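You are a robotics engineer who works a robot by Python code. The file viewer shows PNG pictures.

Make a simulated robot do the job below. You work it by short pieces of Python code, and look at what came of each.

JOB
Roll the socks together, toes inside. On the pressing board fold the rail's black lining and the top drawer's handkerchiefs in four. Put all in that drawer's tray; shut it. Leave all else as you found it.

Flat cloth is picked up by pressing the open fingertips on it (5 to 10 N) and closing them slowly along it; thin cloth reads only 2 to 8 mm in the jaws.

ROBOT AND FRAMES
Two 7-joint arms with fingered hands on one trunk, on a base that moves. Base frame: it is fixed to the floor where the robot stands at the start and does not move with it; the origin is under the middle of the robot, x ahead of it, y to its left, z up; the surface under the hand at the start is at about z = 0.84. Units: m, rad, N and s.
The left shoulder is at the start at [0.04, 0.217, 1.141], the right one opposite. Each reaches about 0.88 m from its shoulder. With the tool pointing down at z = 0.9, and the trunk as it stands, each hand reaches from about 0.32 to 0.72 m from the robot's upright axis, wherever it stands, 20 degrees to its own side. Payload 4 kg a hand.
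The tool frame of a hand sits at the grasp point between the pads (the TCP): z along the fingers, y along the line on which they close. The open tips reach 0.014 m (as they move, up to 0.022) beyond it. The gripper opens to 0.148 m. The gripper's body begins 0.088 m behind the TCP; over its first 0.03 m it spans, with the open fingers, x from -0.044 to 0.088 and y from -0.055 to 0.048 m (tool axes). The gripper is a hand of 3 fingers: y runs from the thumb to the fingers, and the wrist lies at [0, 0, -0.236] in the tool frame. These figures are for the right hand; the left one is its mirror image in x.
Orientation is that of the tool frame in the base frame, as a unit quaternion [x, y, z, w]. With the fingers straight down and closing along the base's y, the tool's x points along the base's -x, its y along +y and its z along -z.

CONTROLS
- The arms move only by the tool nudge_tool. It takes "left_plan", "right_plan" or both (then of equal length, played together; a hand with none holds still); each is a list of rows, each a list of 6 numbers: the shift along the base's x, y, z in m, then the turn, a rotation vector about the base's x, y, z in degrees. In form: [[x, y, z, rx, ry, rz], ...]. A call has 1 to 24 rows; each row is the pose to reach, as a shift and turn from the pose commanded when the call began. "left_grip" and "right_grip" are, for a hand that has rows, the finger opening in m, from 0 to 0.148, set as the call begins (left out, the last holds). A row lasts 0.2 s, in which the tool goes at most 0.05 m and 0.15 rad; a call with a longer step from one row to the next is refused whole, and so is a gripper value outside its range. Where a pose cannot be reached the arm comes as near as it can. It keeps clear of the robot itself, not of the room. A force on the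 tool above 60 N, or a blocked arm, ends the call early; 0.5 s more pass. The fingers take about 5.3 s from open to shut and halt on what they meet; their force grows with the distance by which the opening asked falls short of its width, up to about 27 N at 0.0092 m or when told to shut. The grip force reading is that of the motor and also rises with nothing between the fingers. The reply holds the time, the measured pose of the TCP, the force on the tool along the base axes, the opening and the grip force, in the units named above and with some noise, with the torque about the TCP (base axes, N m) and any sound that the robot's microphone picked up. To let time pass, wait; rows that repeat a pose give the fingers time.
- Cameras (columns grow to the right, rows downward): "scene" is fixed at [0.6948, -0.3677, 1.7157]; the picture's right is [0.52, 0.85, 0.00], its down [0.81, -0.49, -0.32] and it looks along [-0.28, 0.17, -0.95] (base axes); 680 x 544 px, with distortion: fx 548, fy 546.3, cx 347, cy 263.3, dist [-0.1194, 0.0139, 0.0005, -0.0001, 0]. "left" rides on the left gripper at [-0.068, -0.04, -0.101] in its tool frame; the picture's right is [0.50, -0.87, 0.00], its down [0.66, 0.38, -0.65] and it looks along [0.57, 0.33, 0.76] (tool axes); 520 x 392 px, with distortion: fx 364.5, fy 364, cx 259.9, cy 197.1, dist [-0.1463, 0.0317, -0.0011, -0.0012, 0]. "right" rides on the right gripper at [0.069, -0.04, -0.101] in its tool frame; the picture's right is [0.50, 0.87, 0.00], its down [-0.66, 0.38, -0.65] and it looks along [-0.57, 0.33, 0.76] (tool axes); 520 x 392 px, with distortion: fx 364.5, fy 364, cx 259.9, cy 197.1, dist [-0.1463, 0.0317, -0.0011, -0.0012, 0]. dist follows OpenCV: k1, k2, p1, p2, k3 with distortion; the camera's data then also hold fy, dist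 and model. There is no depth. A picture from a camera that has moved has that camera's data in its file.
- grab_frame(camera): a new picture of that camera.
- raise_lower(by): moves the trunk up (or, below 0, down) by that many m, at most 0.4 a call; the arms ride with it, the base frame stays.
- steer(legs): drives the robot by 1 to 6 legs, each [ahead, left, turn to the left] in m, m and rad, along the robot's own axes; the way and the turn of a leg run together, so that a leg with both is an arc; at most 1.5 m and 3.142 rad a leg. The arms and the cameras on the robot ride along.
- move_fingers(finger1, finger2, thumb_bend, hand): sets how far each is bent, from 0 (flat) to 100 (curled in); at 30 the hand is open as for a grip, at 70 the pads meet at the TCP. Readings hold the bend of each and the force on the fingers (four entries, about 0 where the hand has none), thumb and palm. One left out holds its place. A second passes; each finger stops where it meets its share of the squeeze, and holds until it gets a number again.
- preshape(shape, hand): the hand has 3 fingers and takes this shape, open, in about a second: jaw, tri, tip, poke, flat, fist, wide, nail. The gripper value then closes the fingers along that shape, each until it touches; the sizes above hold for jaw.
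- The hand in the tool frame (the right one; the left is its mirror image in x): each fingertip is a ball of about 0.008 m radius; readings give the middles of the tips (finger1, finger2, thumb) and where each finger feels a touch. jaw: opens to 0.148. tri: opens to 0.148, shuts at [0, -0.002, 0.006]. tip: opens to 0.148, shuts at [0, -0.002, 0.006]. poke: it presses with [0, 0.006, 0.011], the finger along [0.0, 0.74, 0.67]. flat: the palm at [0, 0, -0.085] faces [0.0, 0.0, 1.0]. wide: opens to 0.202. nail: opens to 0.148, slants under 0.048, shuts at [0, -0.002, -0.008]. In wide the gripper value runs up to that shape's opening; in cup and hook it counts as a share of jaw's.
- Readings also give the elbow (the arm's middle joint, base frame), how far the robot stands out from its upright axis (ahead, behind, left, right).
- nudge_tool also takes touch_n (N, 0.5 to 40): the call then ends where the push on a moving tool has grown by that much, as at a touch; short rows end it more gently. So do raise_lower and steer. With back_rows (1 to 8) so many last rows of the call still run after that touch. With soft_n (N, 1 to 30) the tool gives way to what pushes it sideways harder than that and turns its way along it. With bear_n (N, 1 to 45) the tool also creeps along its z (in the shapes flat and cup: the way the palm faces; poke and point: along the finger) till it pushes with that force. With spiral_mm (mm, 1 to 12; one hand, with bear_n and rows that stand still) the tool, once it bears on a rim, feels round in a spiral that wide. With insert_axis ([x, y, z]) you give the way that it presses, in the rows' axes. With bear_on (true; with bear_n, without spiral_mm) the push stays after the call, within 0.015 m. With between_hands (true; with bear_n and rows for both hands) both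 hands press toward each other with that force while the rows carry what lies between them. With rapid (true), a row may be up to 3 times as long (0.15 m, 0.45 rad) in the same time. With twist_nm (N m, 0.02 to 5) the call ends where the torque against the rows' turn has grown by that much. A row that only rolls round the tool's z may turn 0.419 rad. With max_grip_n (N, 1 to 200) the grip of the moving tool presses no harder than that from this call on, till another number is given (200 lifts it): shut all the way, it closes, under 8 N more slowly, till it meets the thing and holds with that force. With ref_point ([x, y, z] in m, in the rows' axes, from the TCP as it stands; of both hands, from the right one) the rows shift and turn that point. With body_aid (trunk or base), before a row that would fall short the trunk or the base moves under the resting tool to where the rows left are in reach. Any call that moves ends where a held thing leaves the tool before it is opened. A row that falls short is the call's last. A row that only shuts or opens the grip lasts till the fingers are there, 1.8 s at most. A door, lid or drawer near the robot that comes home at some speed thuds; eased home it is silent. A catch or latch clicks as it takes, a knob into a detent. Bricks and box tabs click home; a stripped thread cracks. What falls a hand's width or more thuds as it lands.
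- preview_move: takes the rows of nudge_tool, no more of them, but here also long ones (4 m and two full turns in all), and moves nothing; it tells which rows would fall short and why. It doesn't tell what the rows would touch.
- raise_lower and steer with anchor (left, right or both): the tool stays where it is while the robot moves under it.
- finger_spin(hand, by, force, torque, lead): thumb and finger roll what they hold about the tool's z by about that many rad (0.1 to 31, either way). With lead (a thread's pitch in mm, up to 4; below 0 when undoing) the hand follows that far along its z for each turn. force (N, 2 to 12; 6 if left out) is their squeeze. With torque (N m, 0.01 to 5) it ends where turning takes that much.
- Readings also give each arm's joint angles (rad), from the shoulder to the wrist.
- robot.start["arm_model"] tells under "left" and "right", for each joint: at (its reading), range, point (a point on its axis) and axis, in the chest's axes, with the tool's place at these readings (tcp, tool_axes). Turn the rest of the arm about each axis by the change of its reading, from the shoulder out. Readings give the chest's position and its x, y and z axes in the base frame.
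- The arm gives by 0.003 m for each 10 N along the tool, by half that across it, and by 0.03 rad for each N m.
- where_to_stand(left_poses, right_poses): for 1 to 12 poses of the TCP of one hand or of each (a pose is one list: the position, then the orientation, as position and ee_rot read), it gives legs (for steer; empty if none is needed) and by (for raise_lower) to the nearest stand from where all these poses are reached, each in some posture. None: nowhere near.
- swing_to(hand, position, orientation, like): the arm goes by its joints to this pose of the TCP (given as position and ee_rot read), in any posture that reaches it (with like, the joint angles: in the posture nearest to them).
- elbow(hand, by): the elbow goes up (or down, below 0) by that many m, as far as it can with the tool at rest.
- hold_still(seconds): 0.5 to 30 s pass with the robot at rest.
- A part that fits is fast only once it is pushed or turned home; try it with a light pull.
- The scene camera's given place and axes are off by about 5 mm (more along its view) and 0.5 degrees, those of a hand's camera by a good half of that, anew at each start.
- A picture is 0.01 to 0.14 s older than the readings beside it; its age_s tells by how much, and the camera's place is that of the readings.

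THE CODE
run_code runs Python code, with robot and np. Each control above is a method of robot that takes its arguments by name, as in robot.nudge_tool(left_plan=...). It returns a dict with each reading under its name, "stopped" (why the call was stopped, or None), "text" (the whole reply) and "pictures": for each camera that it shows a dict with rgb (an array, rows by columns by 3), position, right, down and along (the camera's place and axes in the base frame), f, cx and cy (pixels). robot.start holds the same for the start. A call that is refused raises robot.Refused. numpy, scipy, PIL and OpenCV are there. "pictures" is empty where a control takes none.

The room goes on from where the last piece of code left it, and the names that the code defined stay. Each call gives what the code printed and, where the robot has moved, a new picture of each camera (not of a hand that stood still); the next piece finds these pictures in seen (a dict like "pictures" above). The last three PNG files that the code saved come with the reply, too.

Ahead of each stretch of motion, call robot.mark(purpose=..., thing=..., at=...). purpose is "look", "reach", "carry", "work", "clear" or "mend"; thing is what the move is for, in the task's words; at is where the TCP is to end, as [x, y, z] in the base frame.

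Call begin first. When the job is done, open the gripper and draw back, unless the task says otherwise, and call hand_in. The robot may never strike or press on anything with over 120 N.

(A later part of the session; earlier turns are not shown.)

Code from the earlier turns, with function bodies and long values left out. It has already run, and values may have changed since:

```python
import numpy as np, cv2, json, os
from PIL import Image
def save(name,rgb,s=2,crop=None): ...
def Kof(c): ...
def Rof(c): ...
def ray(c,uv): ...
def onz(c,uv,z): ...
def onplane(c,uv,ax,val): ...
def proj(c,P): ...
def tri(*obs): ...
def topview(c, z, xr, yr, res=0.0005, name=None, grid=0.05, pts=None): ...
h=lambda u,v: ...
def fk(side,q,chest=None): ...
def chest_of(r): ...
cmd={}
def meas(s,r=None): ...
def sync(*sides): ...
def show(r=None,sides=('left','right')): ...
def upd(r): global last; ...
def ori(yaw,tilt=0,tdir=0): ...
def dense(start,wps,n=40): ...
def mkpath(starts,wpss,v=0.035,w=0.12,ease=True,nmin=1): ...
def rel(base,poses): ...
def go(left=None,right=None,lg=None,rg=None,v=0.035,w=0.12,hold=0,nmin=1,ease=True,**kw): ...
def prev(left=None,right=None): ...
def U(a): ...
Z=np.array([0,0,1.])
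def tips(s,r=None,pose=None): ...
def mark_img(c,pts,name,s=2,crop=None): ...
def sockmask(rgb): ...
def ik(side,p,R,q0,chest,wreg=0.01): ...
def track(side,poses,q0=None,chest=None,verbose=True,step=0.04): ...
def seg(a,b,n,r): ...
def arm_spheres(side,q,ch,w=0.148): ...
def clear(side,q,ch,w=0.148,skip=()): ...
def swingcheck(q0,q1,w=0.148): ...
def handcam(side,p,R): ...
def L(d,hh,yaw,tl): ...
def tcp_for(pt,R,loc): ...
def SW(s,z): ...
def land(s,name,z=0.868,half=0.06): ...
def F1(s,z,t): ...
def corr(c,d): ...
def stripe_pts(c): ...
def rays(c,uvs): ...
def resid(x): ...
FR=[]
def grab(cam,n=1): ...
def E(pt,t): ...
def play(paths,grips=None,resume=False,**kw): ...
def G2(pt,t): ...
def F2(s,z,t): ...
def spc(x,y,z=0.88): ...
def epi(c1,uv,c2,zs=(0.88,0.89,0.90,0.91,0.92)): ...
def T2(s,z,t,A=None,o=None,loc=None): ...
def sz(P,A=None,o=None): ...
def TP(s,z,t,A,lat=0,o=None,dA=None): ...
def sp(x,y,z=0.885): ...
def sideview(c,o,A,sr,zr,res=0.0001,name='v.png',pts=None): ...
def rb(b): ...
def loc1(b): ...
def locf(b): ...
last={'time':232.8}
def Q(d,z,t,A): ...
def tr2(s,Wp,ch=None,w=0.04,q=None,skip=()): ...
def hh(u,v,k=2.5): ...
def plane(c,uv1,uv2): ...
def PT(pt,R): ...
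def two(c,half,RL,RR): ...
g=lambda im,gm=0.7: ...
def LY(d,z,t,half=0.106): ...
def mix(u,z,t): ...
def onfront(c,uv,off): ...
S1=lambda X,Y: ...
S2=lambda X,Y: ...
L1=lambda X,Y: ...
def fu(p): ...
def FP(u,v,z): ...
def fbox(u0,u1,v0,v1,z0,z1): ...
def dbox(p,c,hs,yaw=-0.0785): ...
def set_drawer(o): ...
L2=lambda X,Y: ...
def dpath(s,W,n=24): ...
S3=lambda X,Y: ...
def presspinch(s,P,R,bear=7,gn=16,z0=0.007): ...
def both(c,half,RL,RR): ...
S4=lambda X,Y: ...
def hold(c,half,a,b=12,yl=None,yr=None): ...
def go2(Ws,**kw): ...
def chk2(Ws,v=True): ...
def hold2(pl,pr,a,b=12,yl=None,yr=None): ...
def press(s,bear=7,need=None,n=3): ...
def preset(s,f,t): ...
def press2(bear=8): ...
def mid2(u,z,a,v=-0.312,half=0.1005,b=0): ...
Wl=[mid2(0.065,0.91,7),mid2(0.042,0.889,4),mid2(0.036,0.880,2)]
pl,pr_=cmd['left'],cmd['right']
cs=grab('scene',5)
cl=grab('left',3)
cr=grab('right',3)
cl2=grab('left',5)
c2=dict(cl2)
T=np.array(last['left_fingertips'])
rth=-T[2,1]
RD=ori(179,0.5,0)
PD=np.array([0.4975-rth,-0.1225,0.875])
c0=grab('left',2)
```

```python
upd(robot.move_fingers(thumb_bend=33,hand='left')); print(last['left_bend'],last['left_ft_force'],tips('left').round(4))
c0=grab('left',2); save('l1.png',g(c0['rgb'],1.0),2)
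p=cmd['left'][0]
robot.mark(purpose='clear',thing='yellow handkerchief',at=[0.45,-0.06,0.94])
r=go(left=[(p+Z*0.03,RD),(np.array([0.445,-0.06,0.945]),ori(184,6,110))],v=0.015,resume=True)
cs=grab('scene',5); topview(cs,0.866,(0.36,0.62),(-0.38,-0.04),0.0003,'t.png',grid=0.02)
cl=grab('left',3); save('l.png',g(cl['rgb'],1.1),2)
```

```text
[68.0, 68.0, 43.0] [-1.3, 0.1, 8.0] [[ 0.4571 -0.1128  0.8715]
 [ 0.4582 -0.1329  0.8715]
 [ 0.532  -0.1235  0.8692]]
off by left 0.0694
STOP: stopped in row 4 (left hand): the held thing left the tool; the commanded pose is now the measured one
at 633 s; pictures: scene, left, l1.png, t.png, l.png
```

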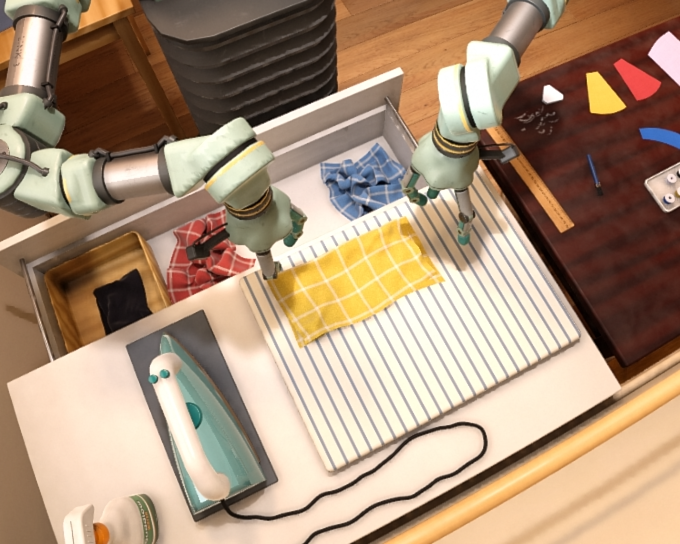

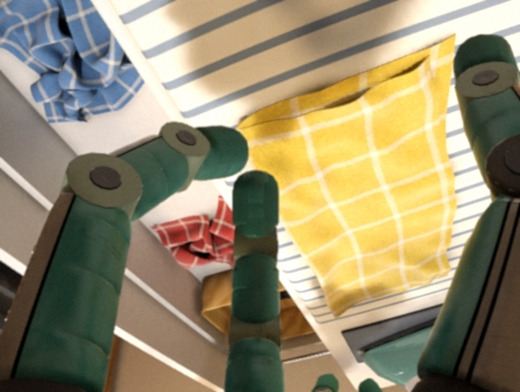

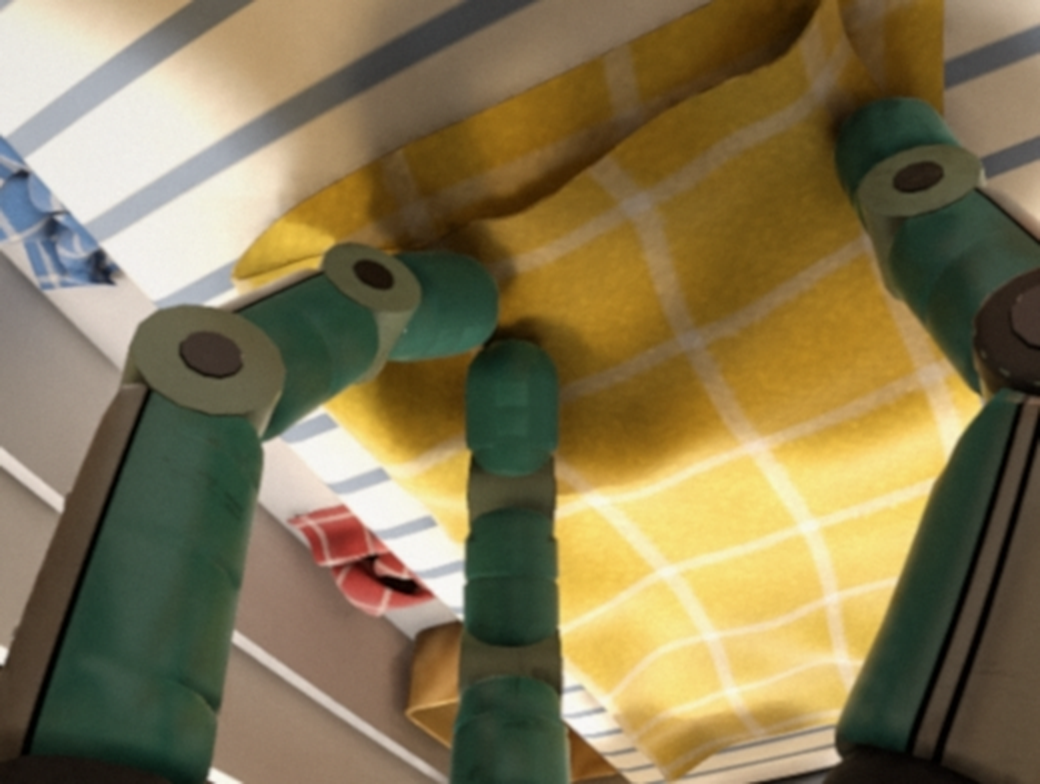

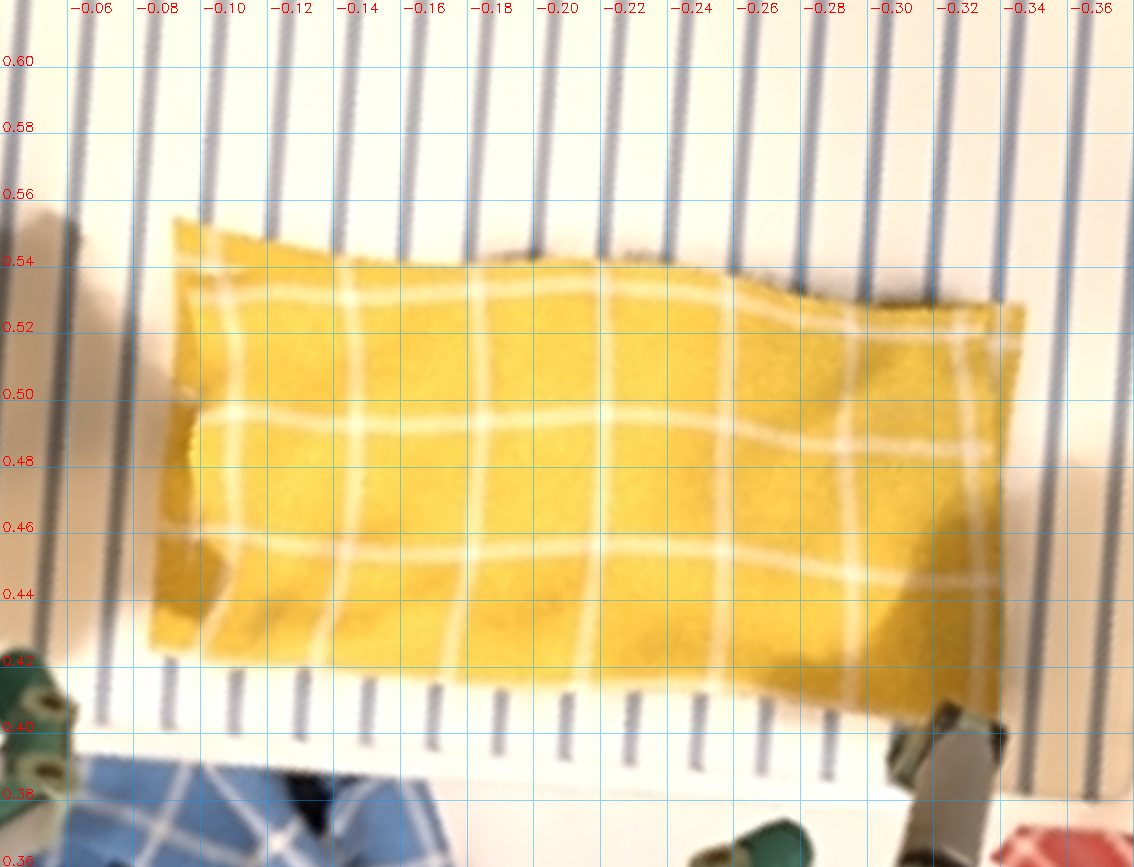

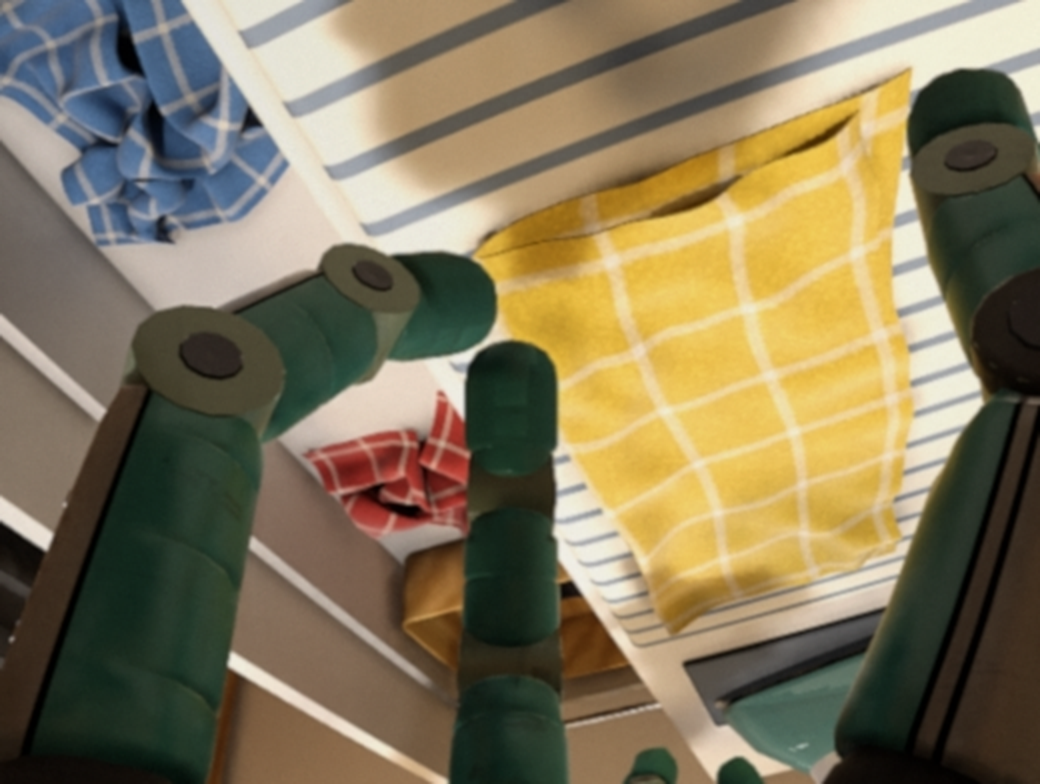

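```python
hd=-5.0
RC=ori(-270+hd,1.0,-90+hd); MC=np.array([0.4785,-0.211,0.875]); PC=MC+U(90+hd)*0.0175
WL=[(np.array([0.38,0.0,0.965]),ori(210,8,110)),(np.array([0.285,0.045,0.95]),ori(250,12,115))]
WR=[(np.array([0.45,-0.25,0.94]),ori(-245,3,-150)),(PC+Z*0.03,RC)]
r=prev(left=WL,right=WR); tr2('left',WL,w=0.04); tr2('right',WR,w=0.04)
if 'every row' in r['text']:
    robot.mark(purpose='reach',thing='yellow handkerchief',at=list(map(float,PC)))
    r=go(left=WL,right=WR,lg=0.04,v=0.025,w=0.14,resume=True)
    preset('right',66,51); show()
    cr=land('right','tr.png',z=0.866,half=0.075)
```

```text
every row is in reach
left fingertips at the last pose, as now bent (base frame): [[0.274, 0.041, 0.943], [0.293, 0.035, 0.946], [0.314, 0.12, 0.933]]
right fingertips at the last pose, as now bent (base frame): [[0.459, -0.179, 0.895], [0.503, -0.183, 0.895], [0.478, -0.218, 0.894]]
[0.38 0.   0.96] err 0.000 0.0 q [ 1.6   0.75 -1.59  1.9  -2.08  1.71  1.23] elb [0.25 0.28 1.2 ] wr [0.37 0.03 1.2 ]
       [('board', 0.089), ('top', 0.108), ('dleft', 0.192)]
[0.28 0.04 0.95] err 0.000 0.0 q [ 1.44  1.02 -1.45  2.32 -2.19  1.71  2.08] elb [0.18 0.36 1.17] wr [0.26 0.09 1.18]
       [('board', 0.131), ('top', 0.134), ('panel', 0.17)]
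[ 0.45 -0.25  0.94] err 0.000 0.0 q [ 1.47  0.32 -1.44  1.37  2.07 -1.95 -0.41] elb [ 0.26 -0.47  1.16] wr [ 0.44 -0.26  1.18]
       [('board', 0.063), ('top', 0.083), ('iron', 0.17)]
[ 0.48 -0.19  0.9 ] err 0.000 0.0 q [ 1.46  0.09 -1.51  1.01  2.05 -1.86 -0.06] elb [ 0.27 -0.38  1.15] wr [ 0.48 -0.2   1.14]
       [('board', 0.029), ('top', 0.049), ('iron', 0.196)]
right [66.0, 66.0, 52.0] [[0.0147, 0.0075, 0.0062], [-0.0136, 0.0079, 0.0056], [0.0002, -0.043, 0.0059]]
t 638.0 stopped None
left p [0.2852 0.0455 0.9496] z [ 0.09 -0.19 -0.98] y [-0.35 -0.93  0.15] F [0.9, -0.3, 1.3] w 0.0396 gf 0.1 ff [0.0, 0.0, 0.1, 0.0, 0.1, 0.1] 
    q [1.435, 1.025, -1.436, 2.337, -2.19, 1.717, 2.087] elb [0.179, 0.356, 1.167]
right p [ 0.48   -0.1935  0.9003] z [-0.01  0.02 -1.  ] y [0.09 1.   0.02] F [-0.5, -0.8, 1.0] w 0.0374 gf 0.1 ff [0.0, 0.0, 0.0, 0.1, 0.1, 0.0] 
    q [1.459, 0.093, -1.531, 1.021, 2.058, -1.847, -0.054] elb [0.27, -0.387, 1.152]
at 638 s; pictures: scene, right, left, tr.png
```

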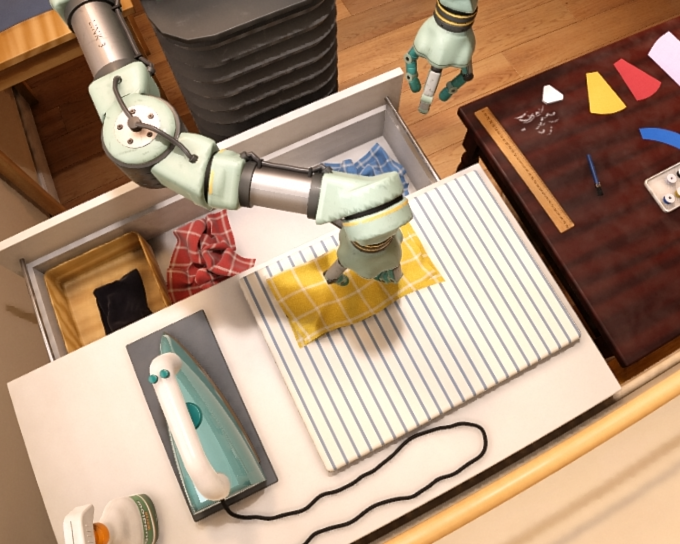

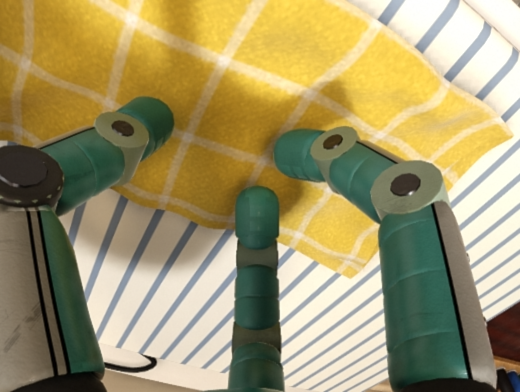

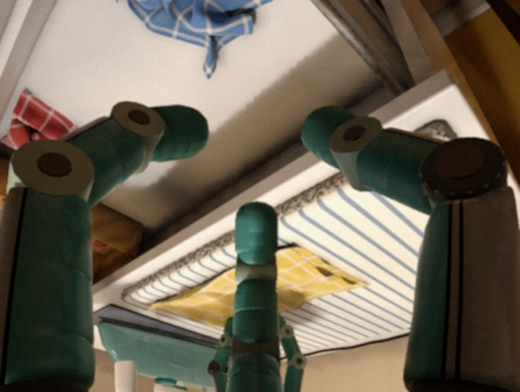

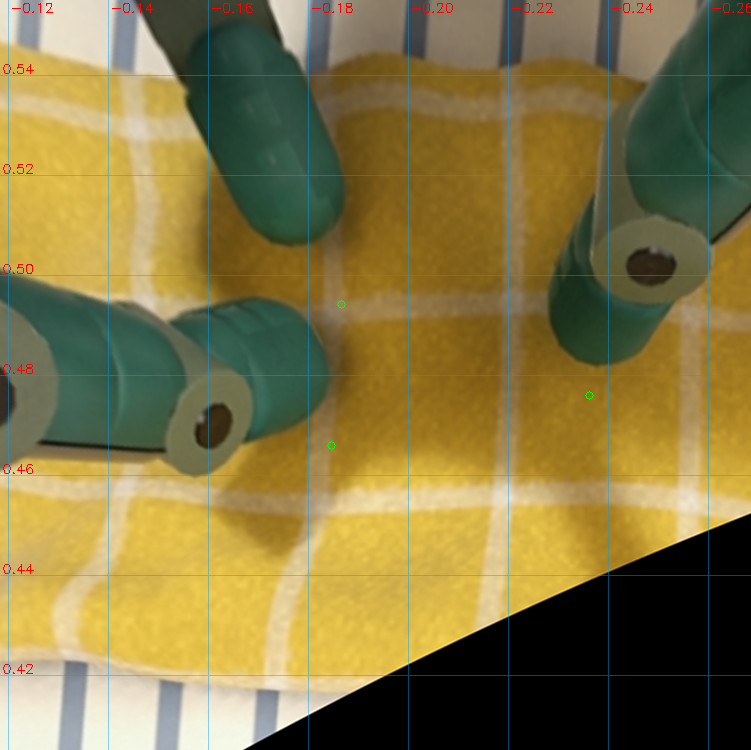

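```python
show()
c=grab('scene',3); save('s.png',c['rgb'],2)
topview(c,0.865,(0.33,0.70),(-0.45,0.02),0.0005,'t.png',grid=0.05,pts=tips('right'))
cr=land('right','r.png',0.866,0.10)
print(tips('right'), PC)
```

```text
t 638.0 stopped None
left p [0.2852 0.0455 0.9496] z [ 0.09 -0.19 -0.98] y [-0.35 -0.93  0.15] F [0.9, -0.3, 1.3] w 0.0396 gf 0.1 ff [0.0, 0.0, 0.1, 0.0, 0.1, 0.1] 
    q [1.435, 1.025, -1.436, 2.337, -2.19, 1.717, 2.087] elb [0.179, 0.356, 1.167]
right p [ 0.48   -0.1935  0.9003] z [-0.01  0.02 -1.  ] y [0.09 1.   0.02] F [-0.5, -0.8, 1.0] w 0.0374 gf 0.1 ff [0.0, 0.0, 0.0, 0.1, 0.1, 0.0] 
    q [1.459, 0.093, -1.531, 1.021, 2.058, -1.847, -0.054] elb [0.27, -0.387, 1.152]
[[ 0.466  -0.1846  0.8943]
 [ 0.4942 -0.1867  0.8947]
 [ 0.476  -0.2362  0.8936]] [ 0.48   -0.1936  0.875 ]
at 638 s; pictures: s.png, t.png, r.png
```

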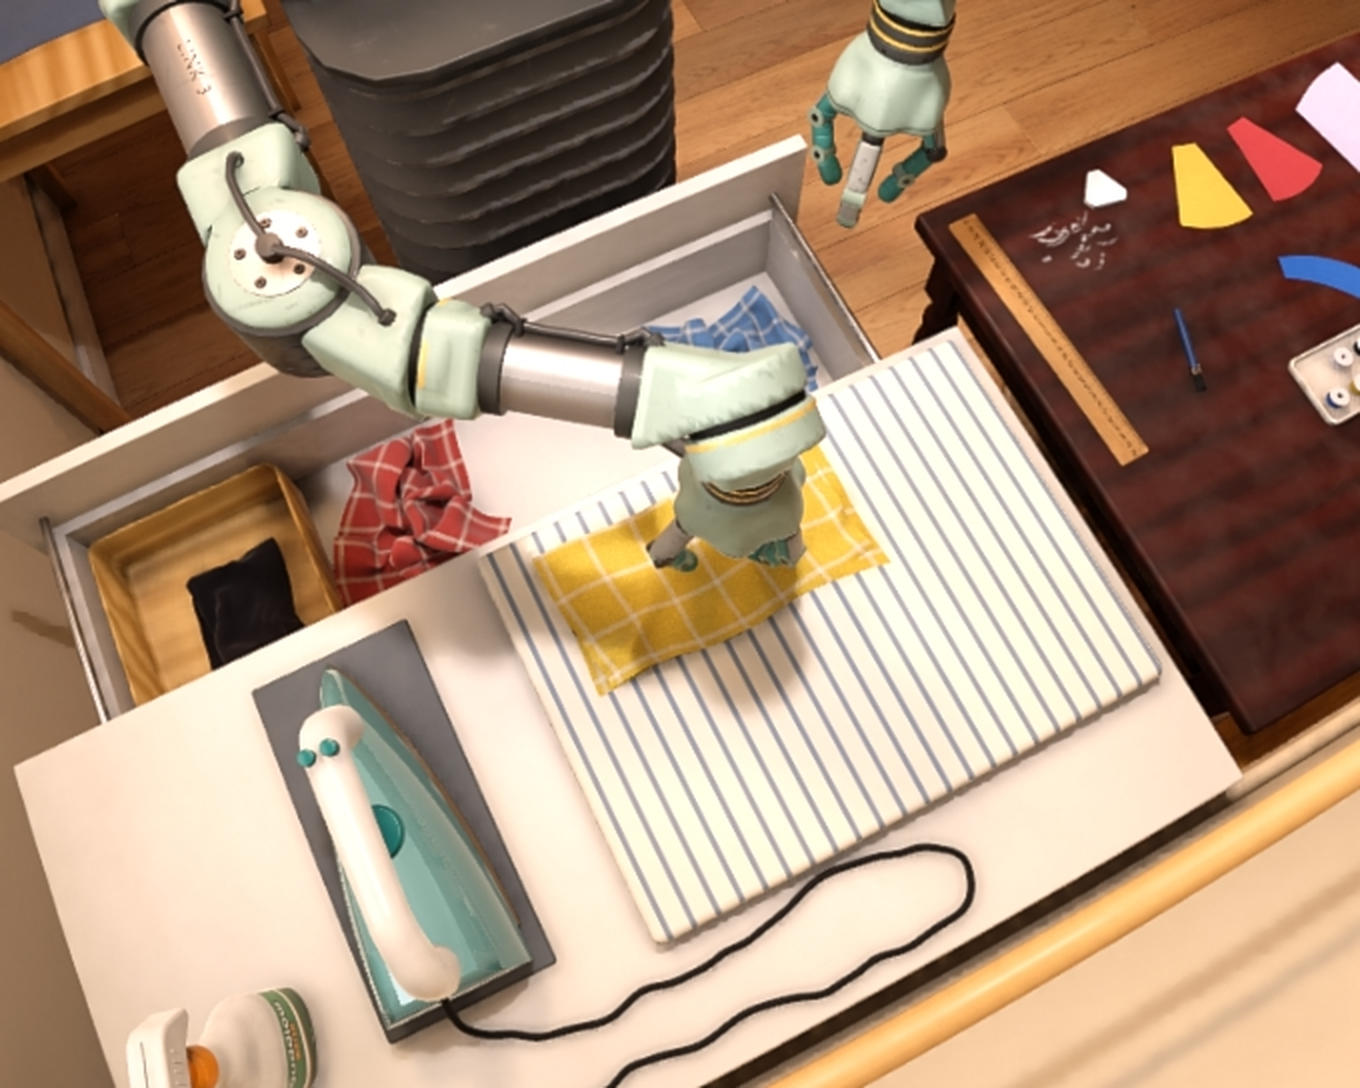

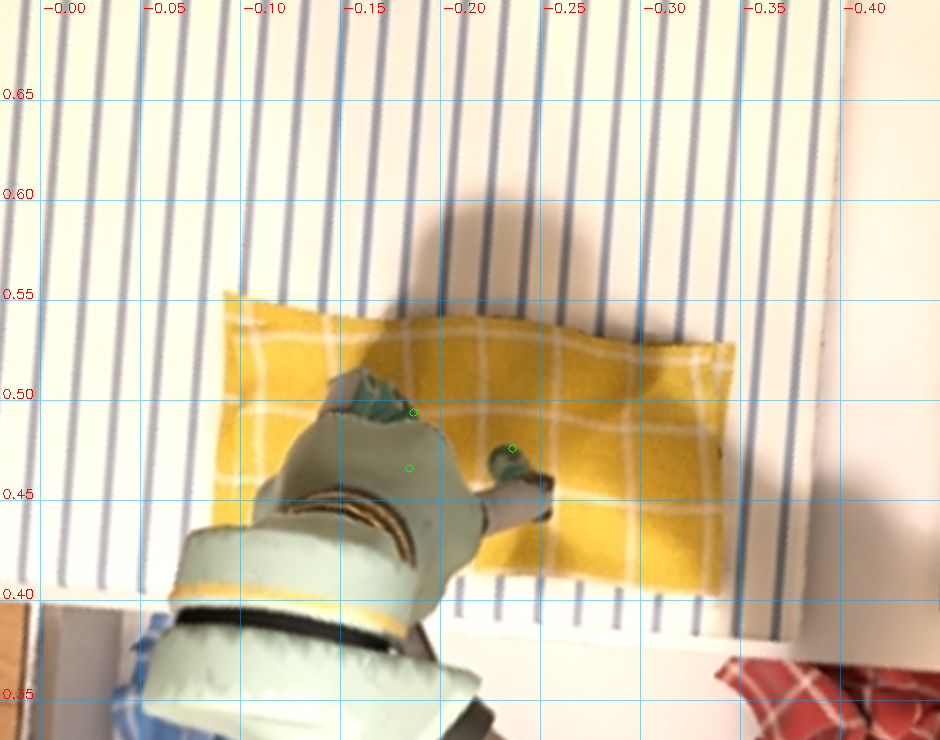

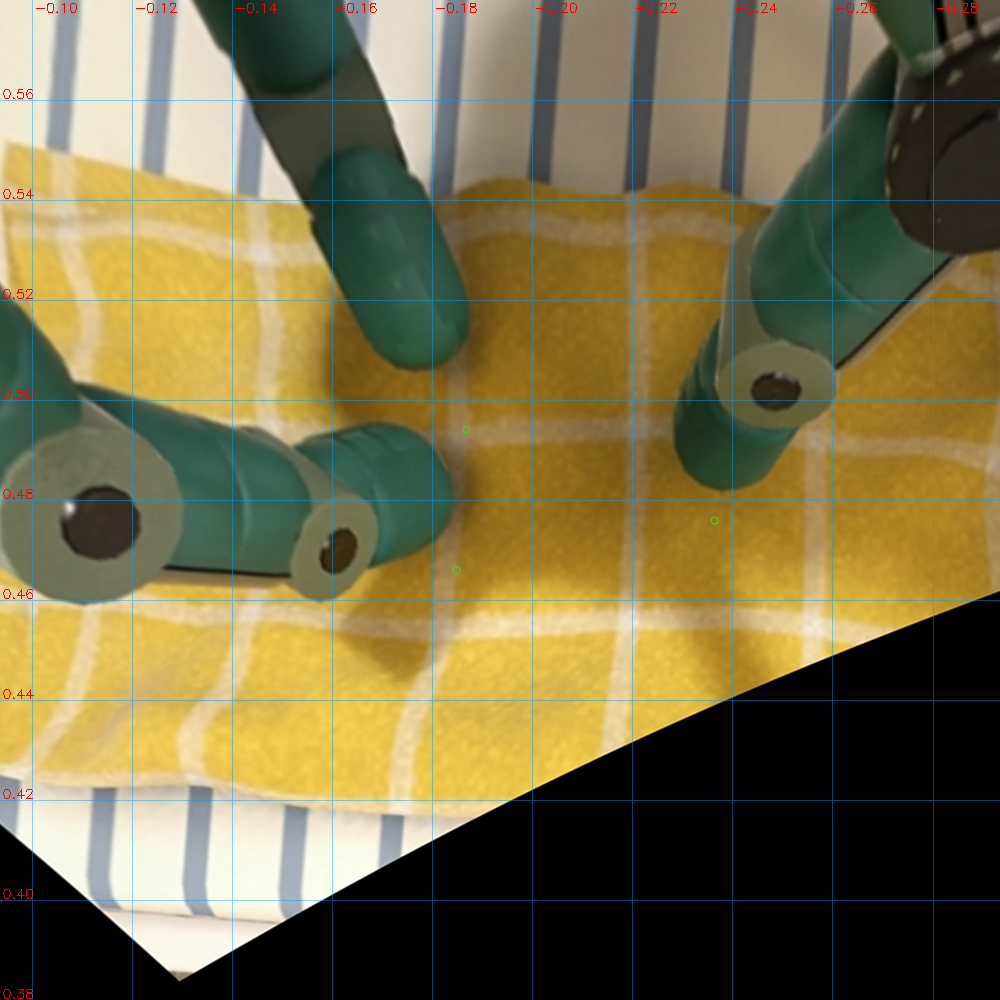

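```python
robot.mark(purpose='reach',thing='yellow handkerchief',at=list(map(float,PC)))
r=go(right=[(PC+Z*0.006,RC)],v=0.012,touch_n=5,resume=True)
r=press('right',8); print(r['right_position'],r['right_ft_force'],r['right_finger forces'],tips('right').round(4).tolist())
r=go(right=[cmd['right']],rg=0,hold=3,bear_n=8,max_grip_n=14)
print('shut',r['right_position'],r['right_ft_force'],r['right_width'],r['right_grasp_force'],r['right_finger forces'])
robot.mark(purpose='work',thing='yellow handkerchief',at=[0.479,-0.205,0.925])
r=go(right=[(np.array([0.479,-0.205,0.925]),RC)],v=0.015,resume=True)
show(sides=('right',))
c=grab('scene',3); save('s.png',c['rgb'],4,crop=(230,170,480,380))
cr=grab('right',2); save('r.png',cr['rgb'],2)
cl=grab('left',2); save('l.png',cl['rgb'],2)
```

```text
[0.4803, -0.1936, 0.8777] [-1.4, -1.4, 7.8] [0.0, 0.1, 0.0, 0.1, 0.1, 0.0] [[0.468, -0.1844, 0.872], [0.4942, -0.1868, 0.8719], [0.4764, -0.2363, 0.8713]]
shut [0.481, -0.193, 0.8773] [-0.3, -2.0, 7.7] 0.0058 14.0 [0.0, 0.0, 0.0, 0.0, 0.0, 0.0]
t 645.2 stopped None
right p [ 0.4779 -0.2051  0.9211] z [-0.01  0.02 -1.  ] y [0.09 1.   0.02] F [-0.2, -1.3, 0.1] w 0.0058 gf 14.5 ff [0.0, 0.1, 0.1, 0.0, 0.0, 0.1] 
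    q [1.491, 0.131, -1.52, 1.07, 2.1, -1.887, -0.023] elb [0.269, -0.401, 1.164]
at 645 s; pictures: scene, right, s.png, r.png, l.png
```

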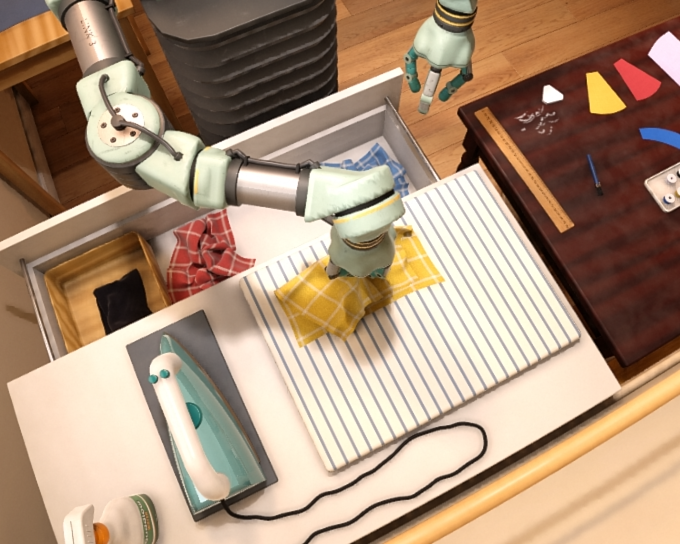

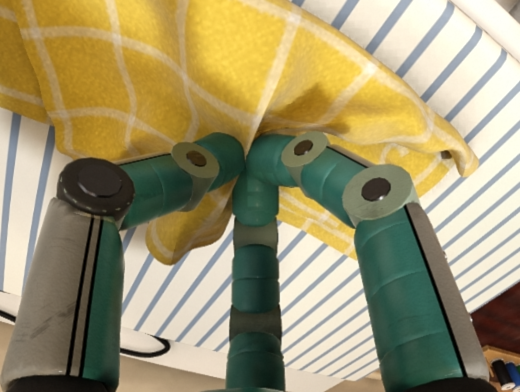

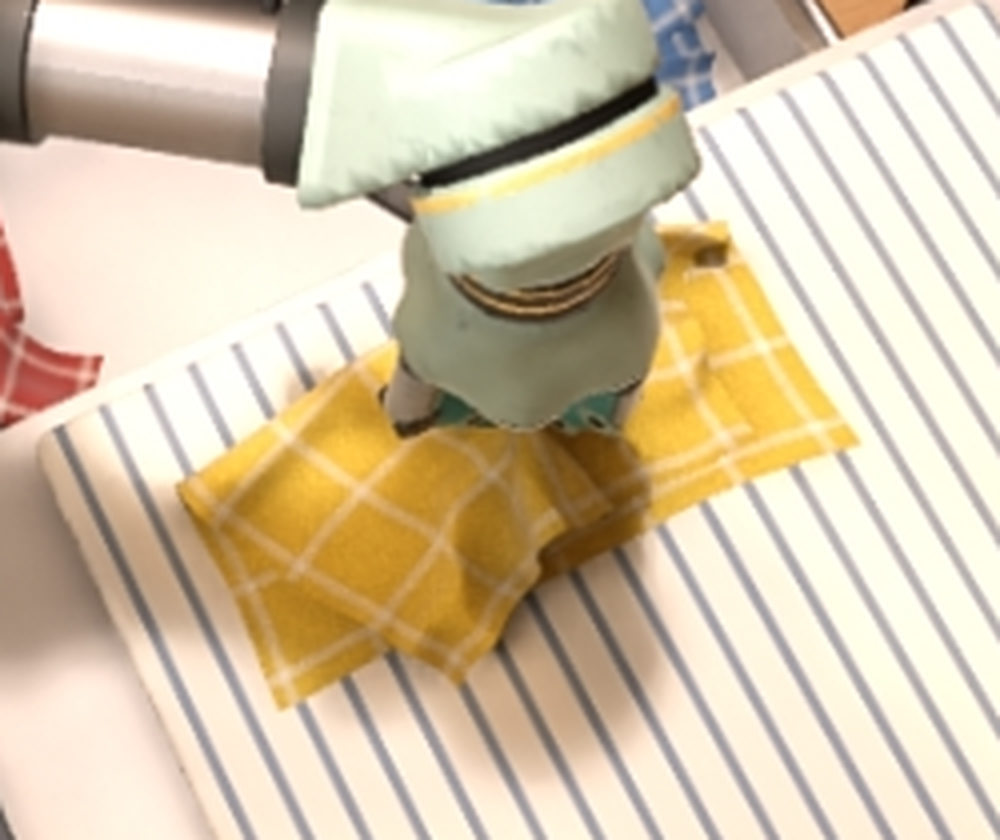

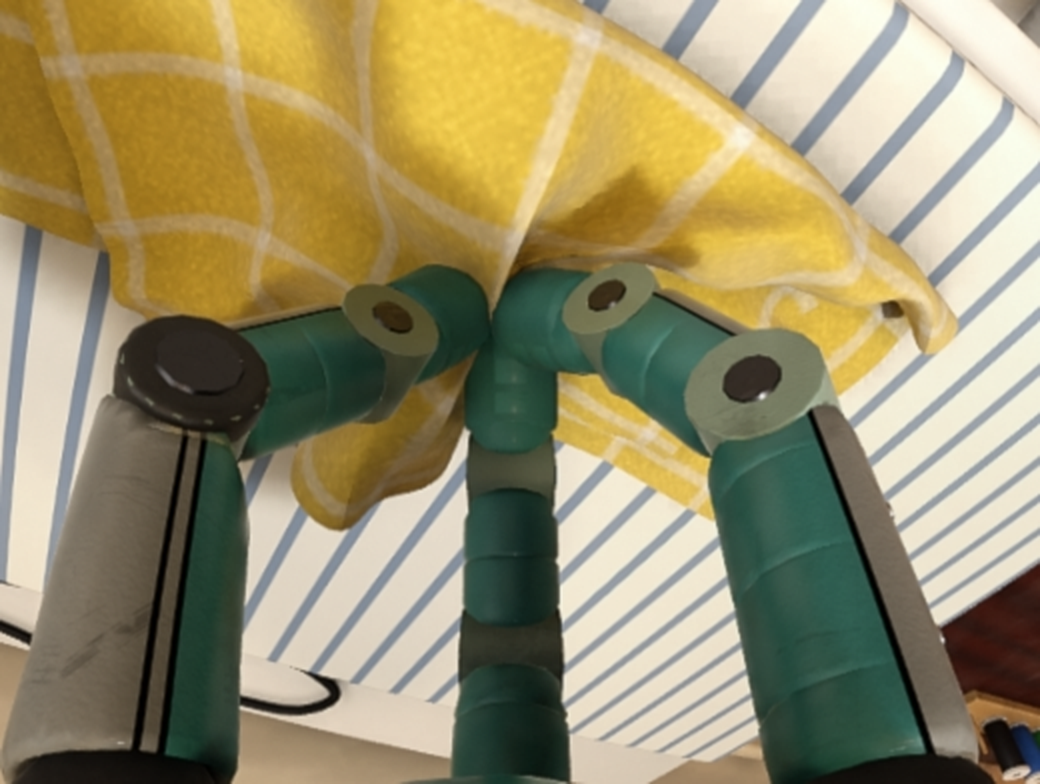

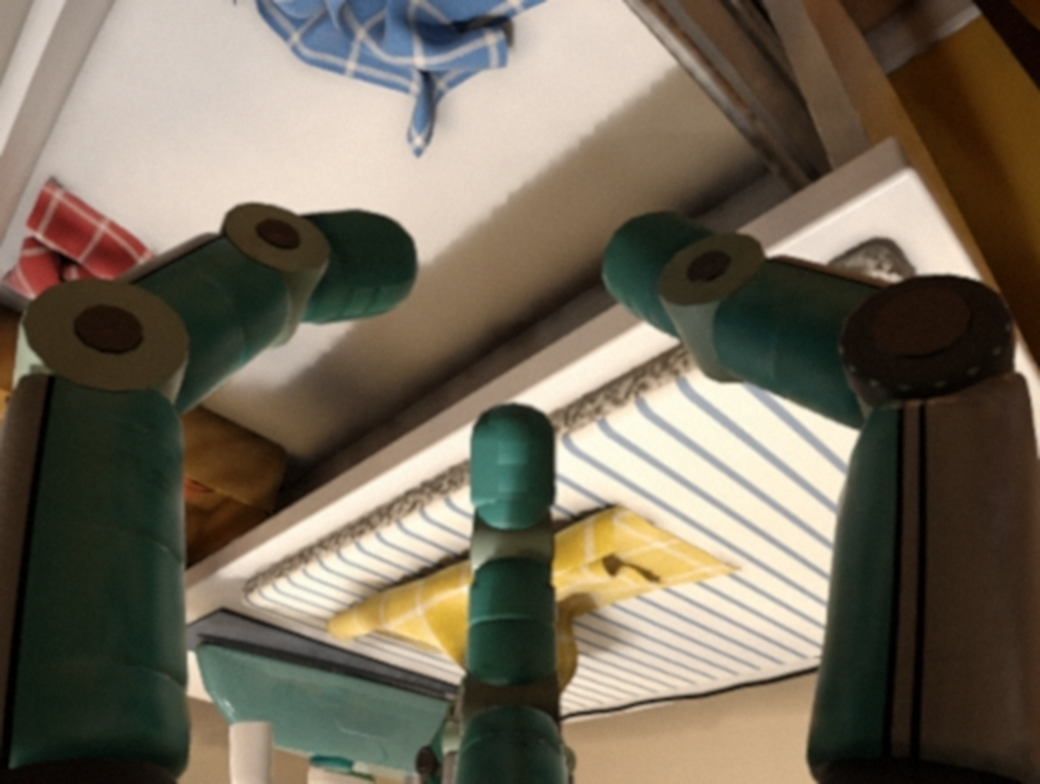

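```python
def sheet(idx,name,crop,cols=4,s=1.3):
    ims=[]
    for i in idx:
        im=Image.fromarray(FR[i][2]['rgb'])
        if crop: im=im.crop(crop)
        im=np.array(im.resize((int(im.width*s),int(im.height*s)),Image.LANCZOS)).copy()
        cv2.putText(im,f'{i} t{FR[i][1]:.0f}',(5,18),0,0.6,(255,0,0),2); ims.append(im)
    while len(ims)%cols: ims.append(np.zeros_like(ims[0]))
    Image.fromarray(np.vstack([np.hstack(ims[k:k+cols]) for k in range(0,len(ims),cols)])).save(name)
sheet([83,86,89,92,96,99,102,105,108,113,122,127,130,135,138,142],'a.png',(230,120,560,450),4,1.15)
```

```text
at 645 s; pictures: a.png
```

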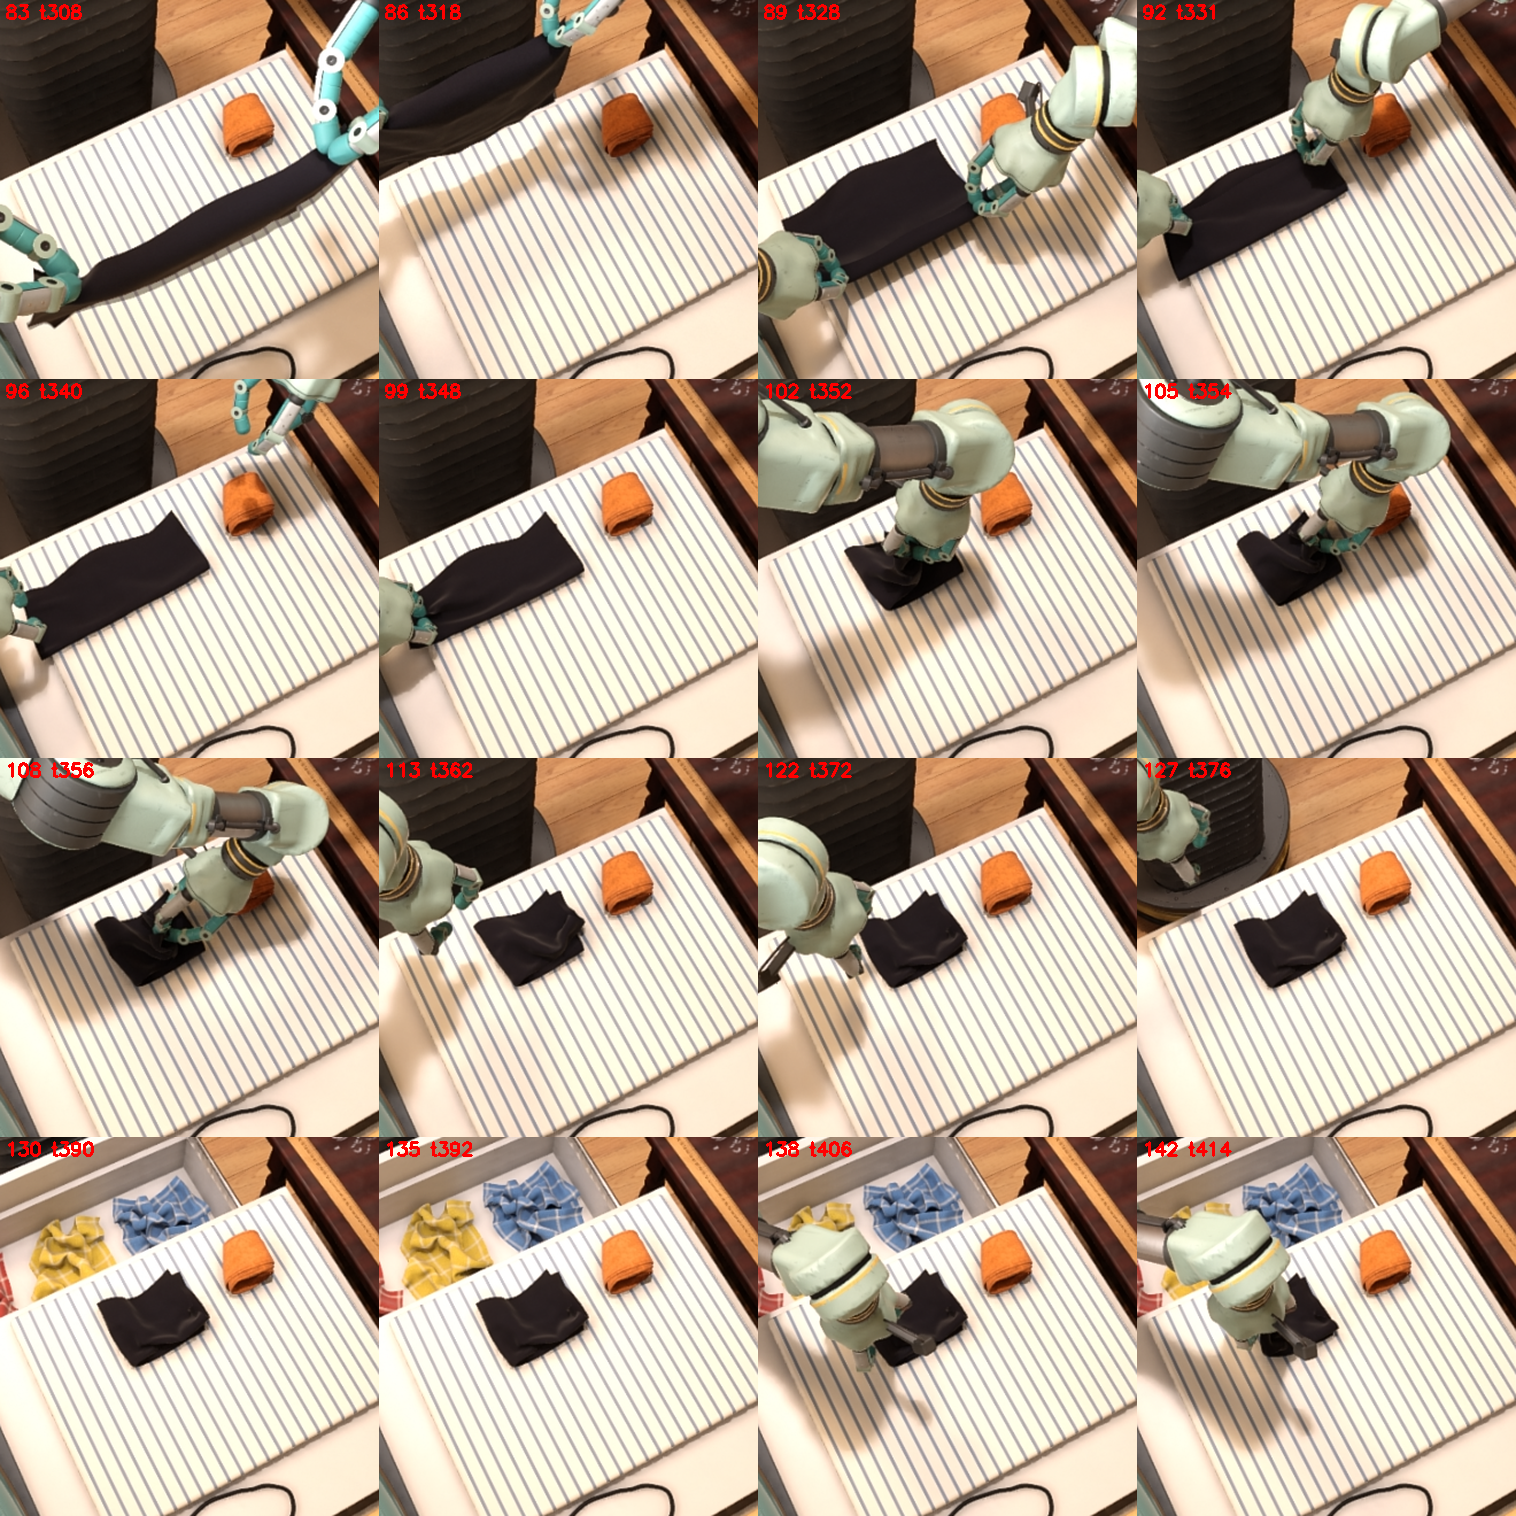

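```python
print([(i,FR[i][0],round(FR[i][1])) for i in range(92,106)])
idx=[i for i in range(93,105) if FR[i][0]=='right']
sheet(idx,'a.png',None,2,1.5)
for i in idx: print(i,np.round(FR[i][2]['position'],3),np.round(FR[i][2]['along'],2))
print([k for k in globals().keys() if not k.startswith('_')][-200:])
```

```text
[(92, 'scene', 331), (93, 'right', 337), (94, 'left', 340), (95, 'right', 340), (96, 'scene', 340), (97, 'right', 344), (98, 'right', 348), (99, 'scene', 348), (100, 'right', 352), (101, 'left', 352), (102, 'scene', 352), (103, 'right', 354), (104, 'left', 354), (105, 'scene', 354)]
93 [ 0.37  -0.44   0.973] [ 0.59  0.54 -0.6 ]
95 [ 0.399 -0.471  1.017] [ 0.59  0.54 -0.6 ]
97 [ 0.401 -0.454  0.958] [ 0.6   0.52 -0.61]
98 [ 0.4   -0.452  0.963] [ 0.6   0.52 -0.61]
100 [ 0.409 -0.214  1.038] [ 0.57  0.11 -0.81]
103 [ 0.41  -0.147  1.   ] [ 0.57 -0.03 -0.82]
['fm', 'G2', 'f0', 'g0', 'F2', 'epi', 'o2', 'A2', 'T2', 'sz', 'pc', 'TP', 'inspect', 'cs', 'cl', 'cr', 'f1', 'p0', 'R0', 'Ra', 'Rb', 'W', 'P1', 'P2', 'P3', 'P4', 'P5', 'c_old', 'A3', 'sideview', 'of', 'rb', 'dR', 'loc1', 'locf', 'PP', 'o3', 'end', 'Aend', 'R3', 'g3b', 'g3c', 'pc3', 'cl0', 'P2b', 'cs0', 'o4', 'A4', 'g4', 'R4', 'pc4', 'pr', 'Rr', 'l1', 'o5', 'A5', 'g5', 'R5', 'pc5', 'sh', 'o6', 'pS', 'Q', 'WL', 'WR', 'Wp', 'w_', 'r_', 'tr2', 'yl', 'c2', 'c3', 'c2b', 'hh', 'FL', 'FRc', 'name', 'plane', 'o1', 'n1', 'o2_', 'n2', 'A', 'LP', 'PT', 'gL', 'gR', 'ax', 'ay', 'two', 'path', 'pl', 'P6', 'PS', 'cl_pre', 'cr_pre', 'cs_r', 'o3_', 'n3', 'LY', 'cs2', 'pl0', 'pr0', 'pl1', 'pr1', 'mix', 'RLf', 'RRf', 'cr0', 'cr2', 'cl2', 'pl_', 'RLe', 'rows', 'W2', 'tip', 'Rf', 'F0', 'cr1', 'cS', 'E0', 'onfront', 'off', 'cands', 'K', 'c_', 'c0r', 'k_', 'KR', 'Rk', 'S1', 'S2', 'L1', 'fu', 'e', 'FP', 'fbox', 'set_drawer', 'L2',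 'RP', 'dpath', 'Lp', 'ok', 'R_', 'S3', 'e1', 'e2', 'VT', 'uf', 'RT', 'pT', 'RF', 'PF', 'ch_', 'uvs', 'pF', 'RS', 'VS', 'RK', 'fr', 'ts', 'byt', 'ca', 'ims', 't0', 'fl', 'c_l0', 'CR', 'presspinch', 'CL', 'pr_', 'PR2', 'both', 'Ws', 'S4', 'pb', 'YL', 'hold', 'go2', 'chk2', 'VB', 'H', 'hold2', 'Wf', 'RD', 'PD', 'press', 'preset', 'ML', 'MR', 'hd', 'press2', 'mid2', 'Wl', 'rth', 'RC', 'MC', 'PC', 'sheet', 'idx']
at 645 s; pictures: a.png
```

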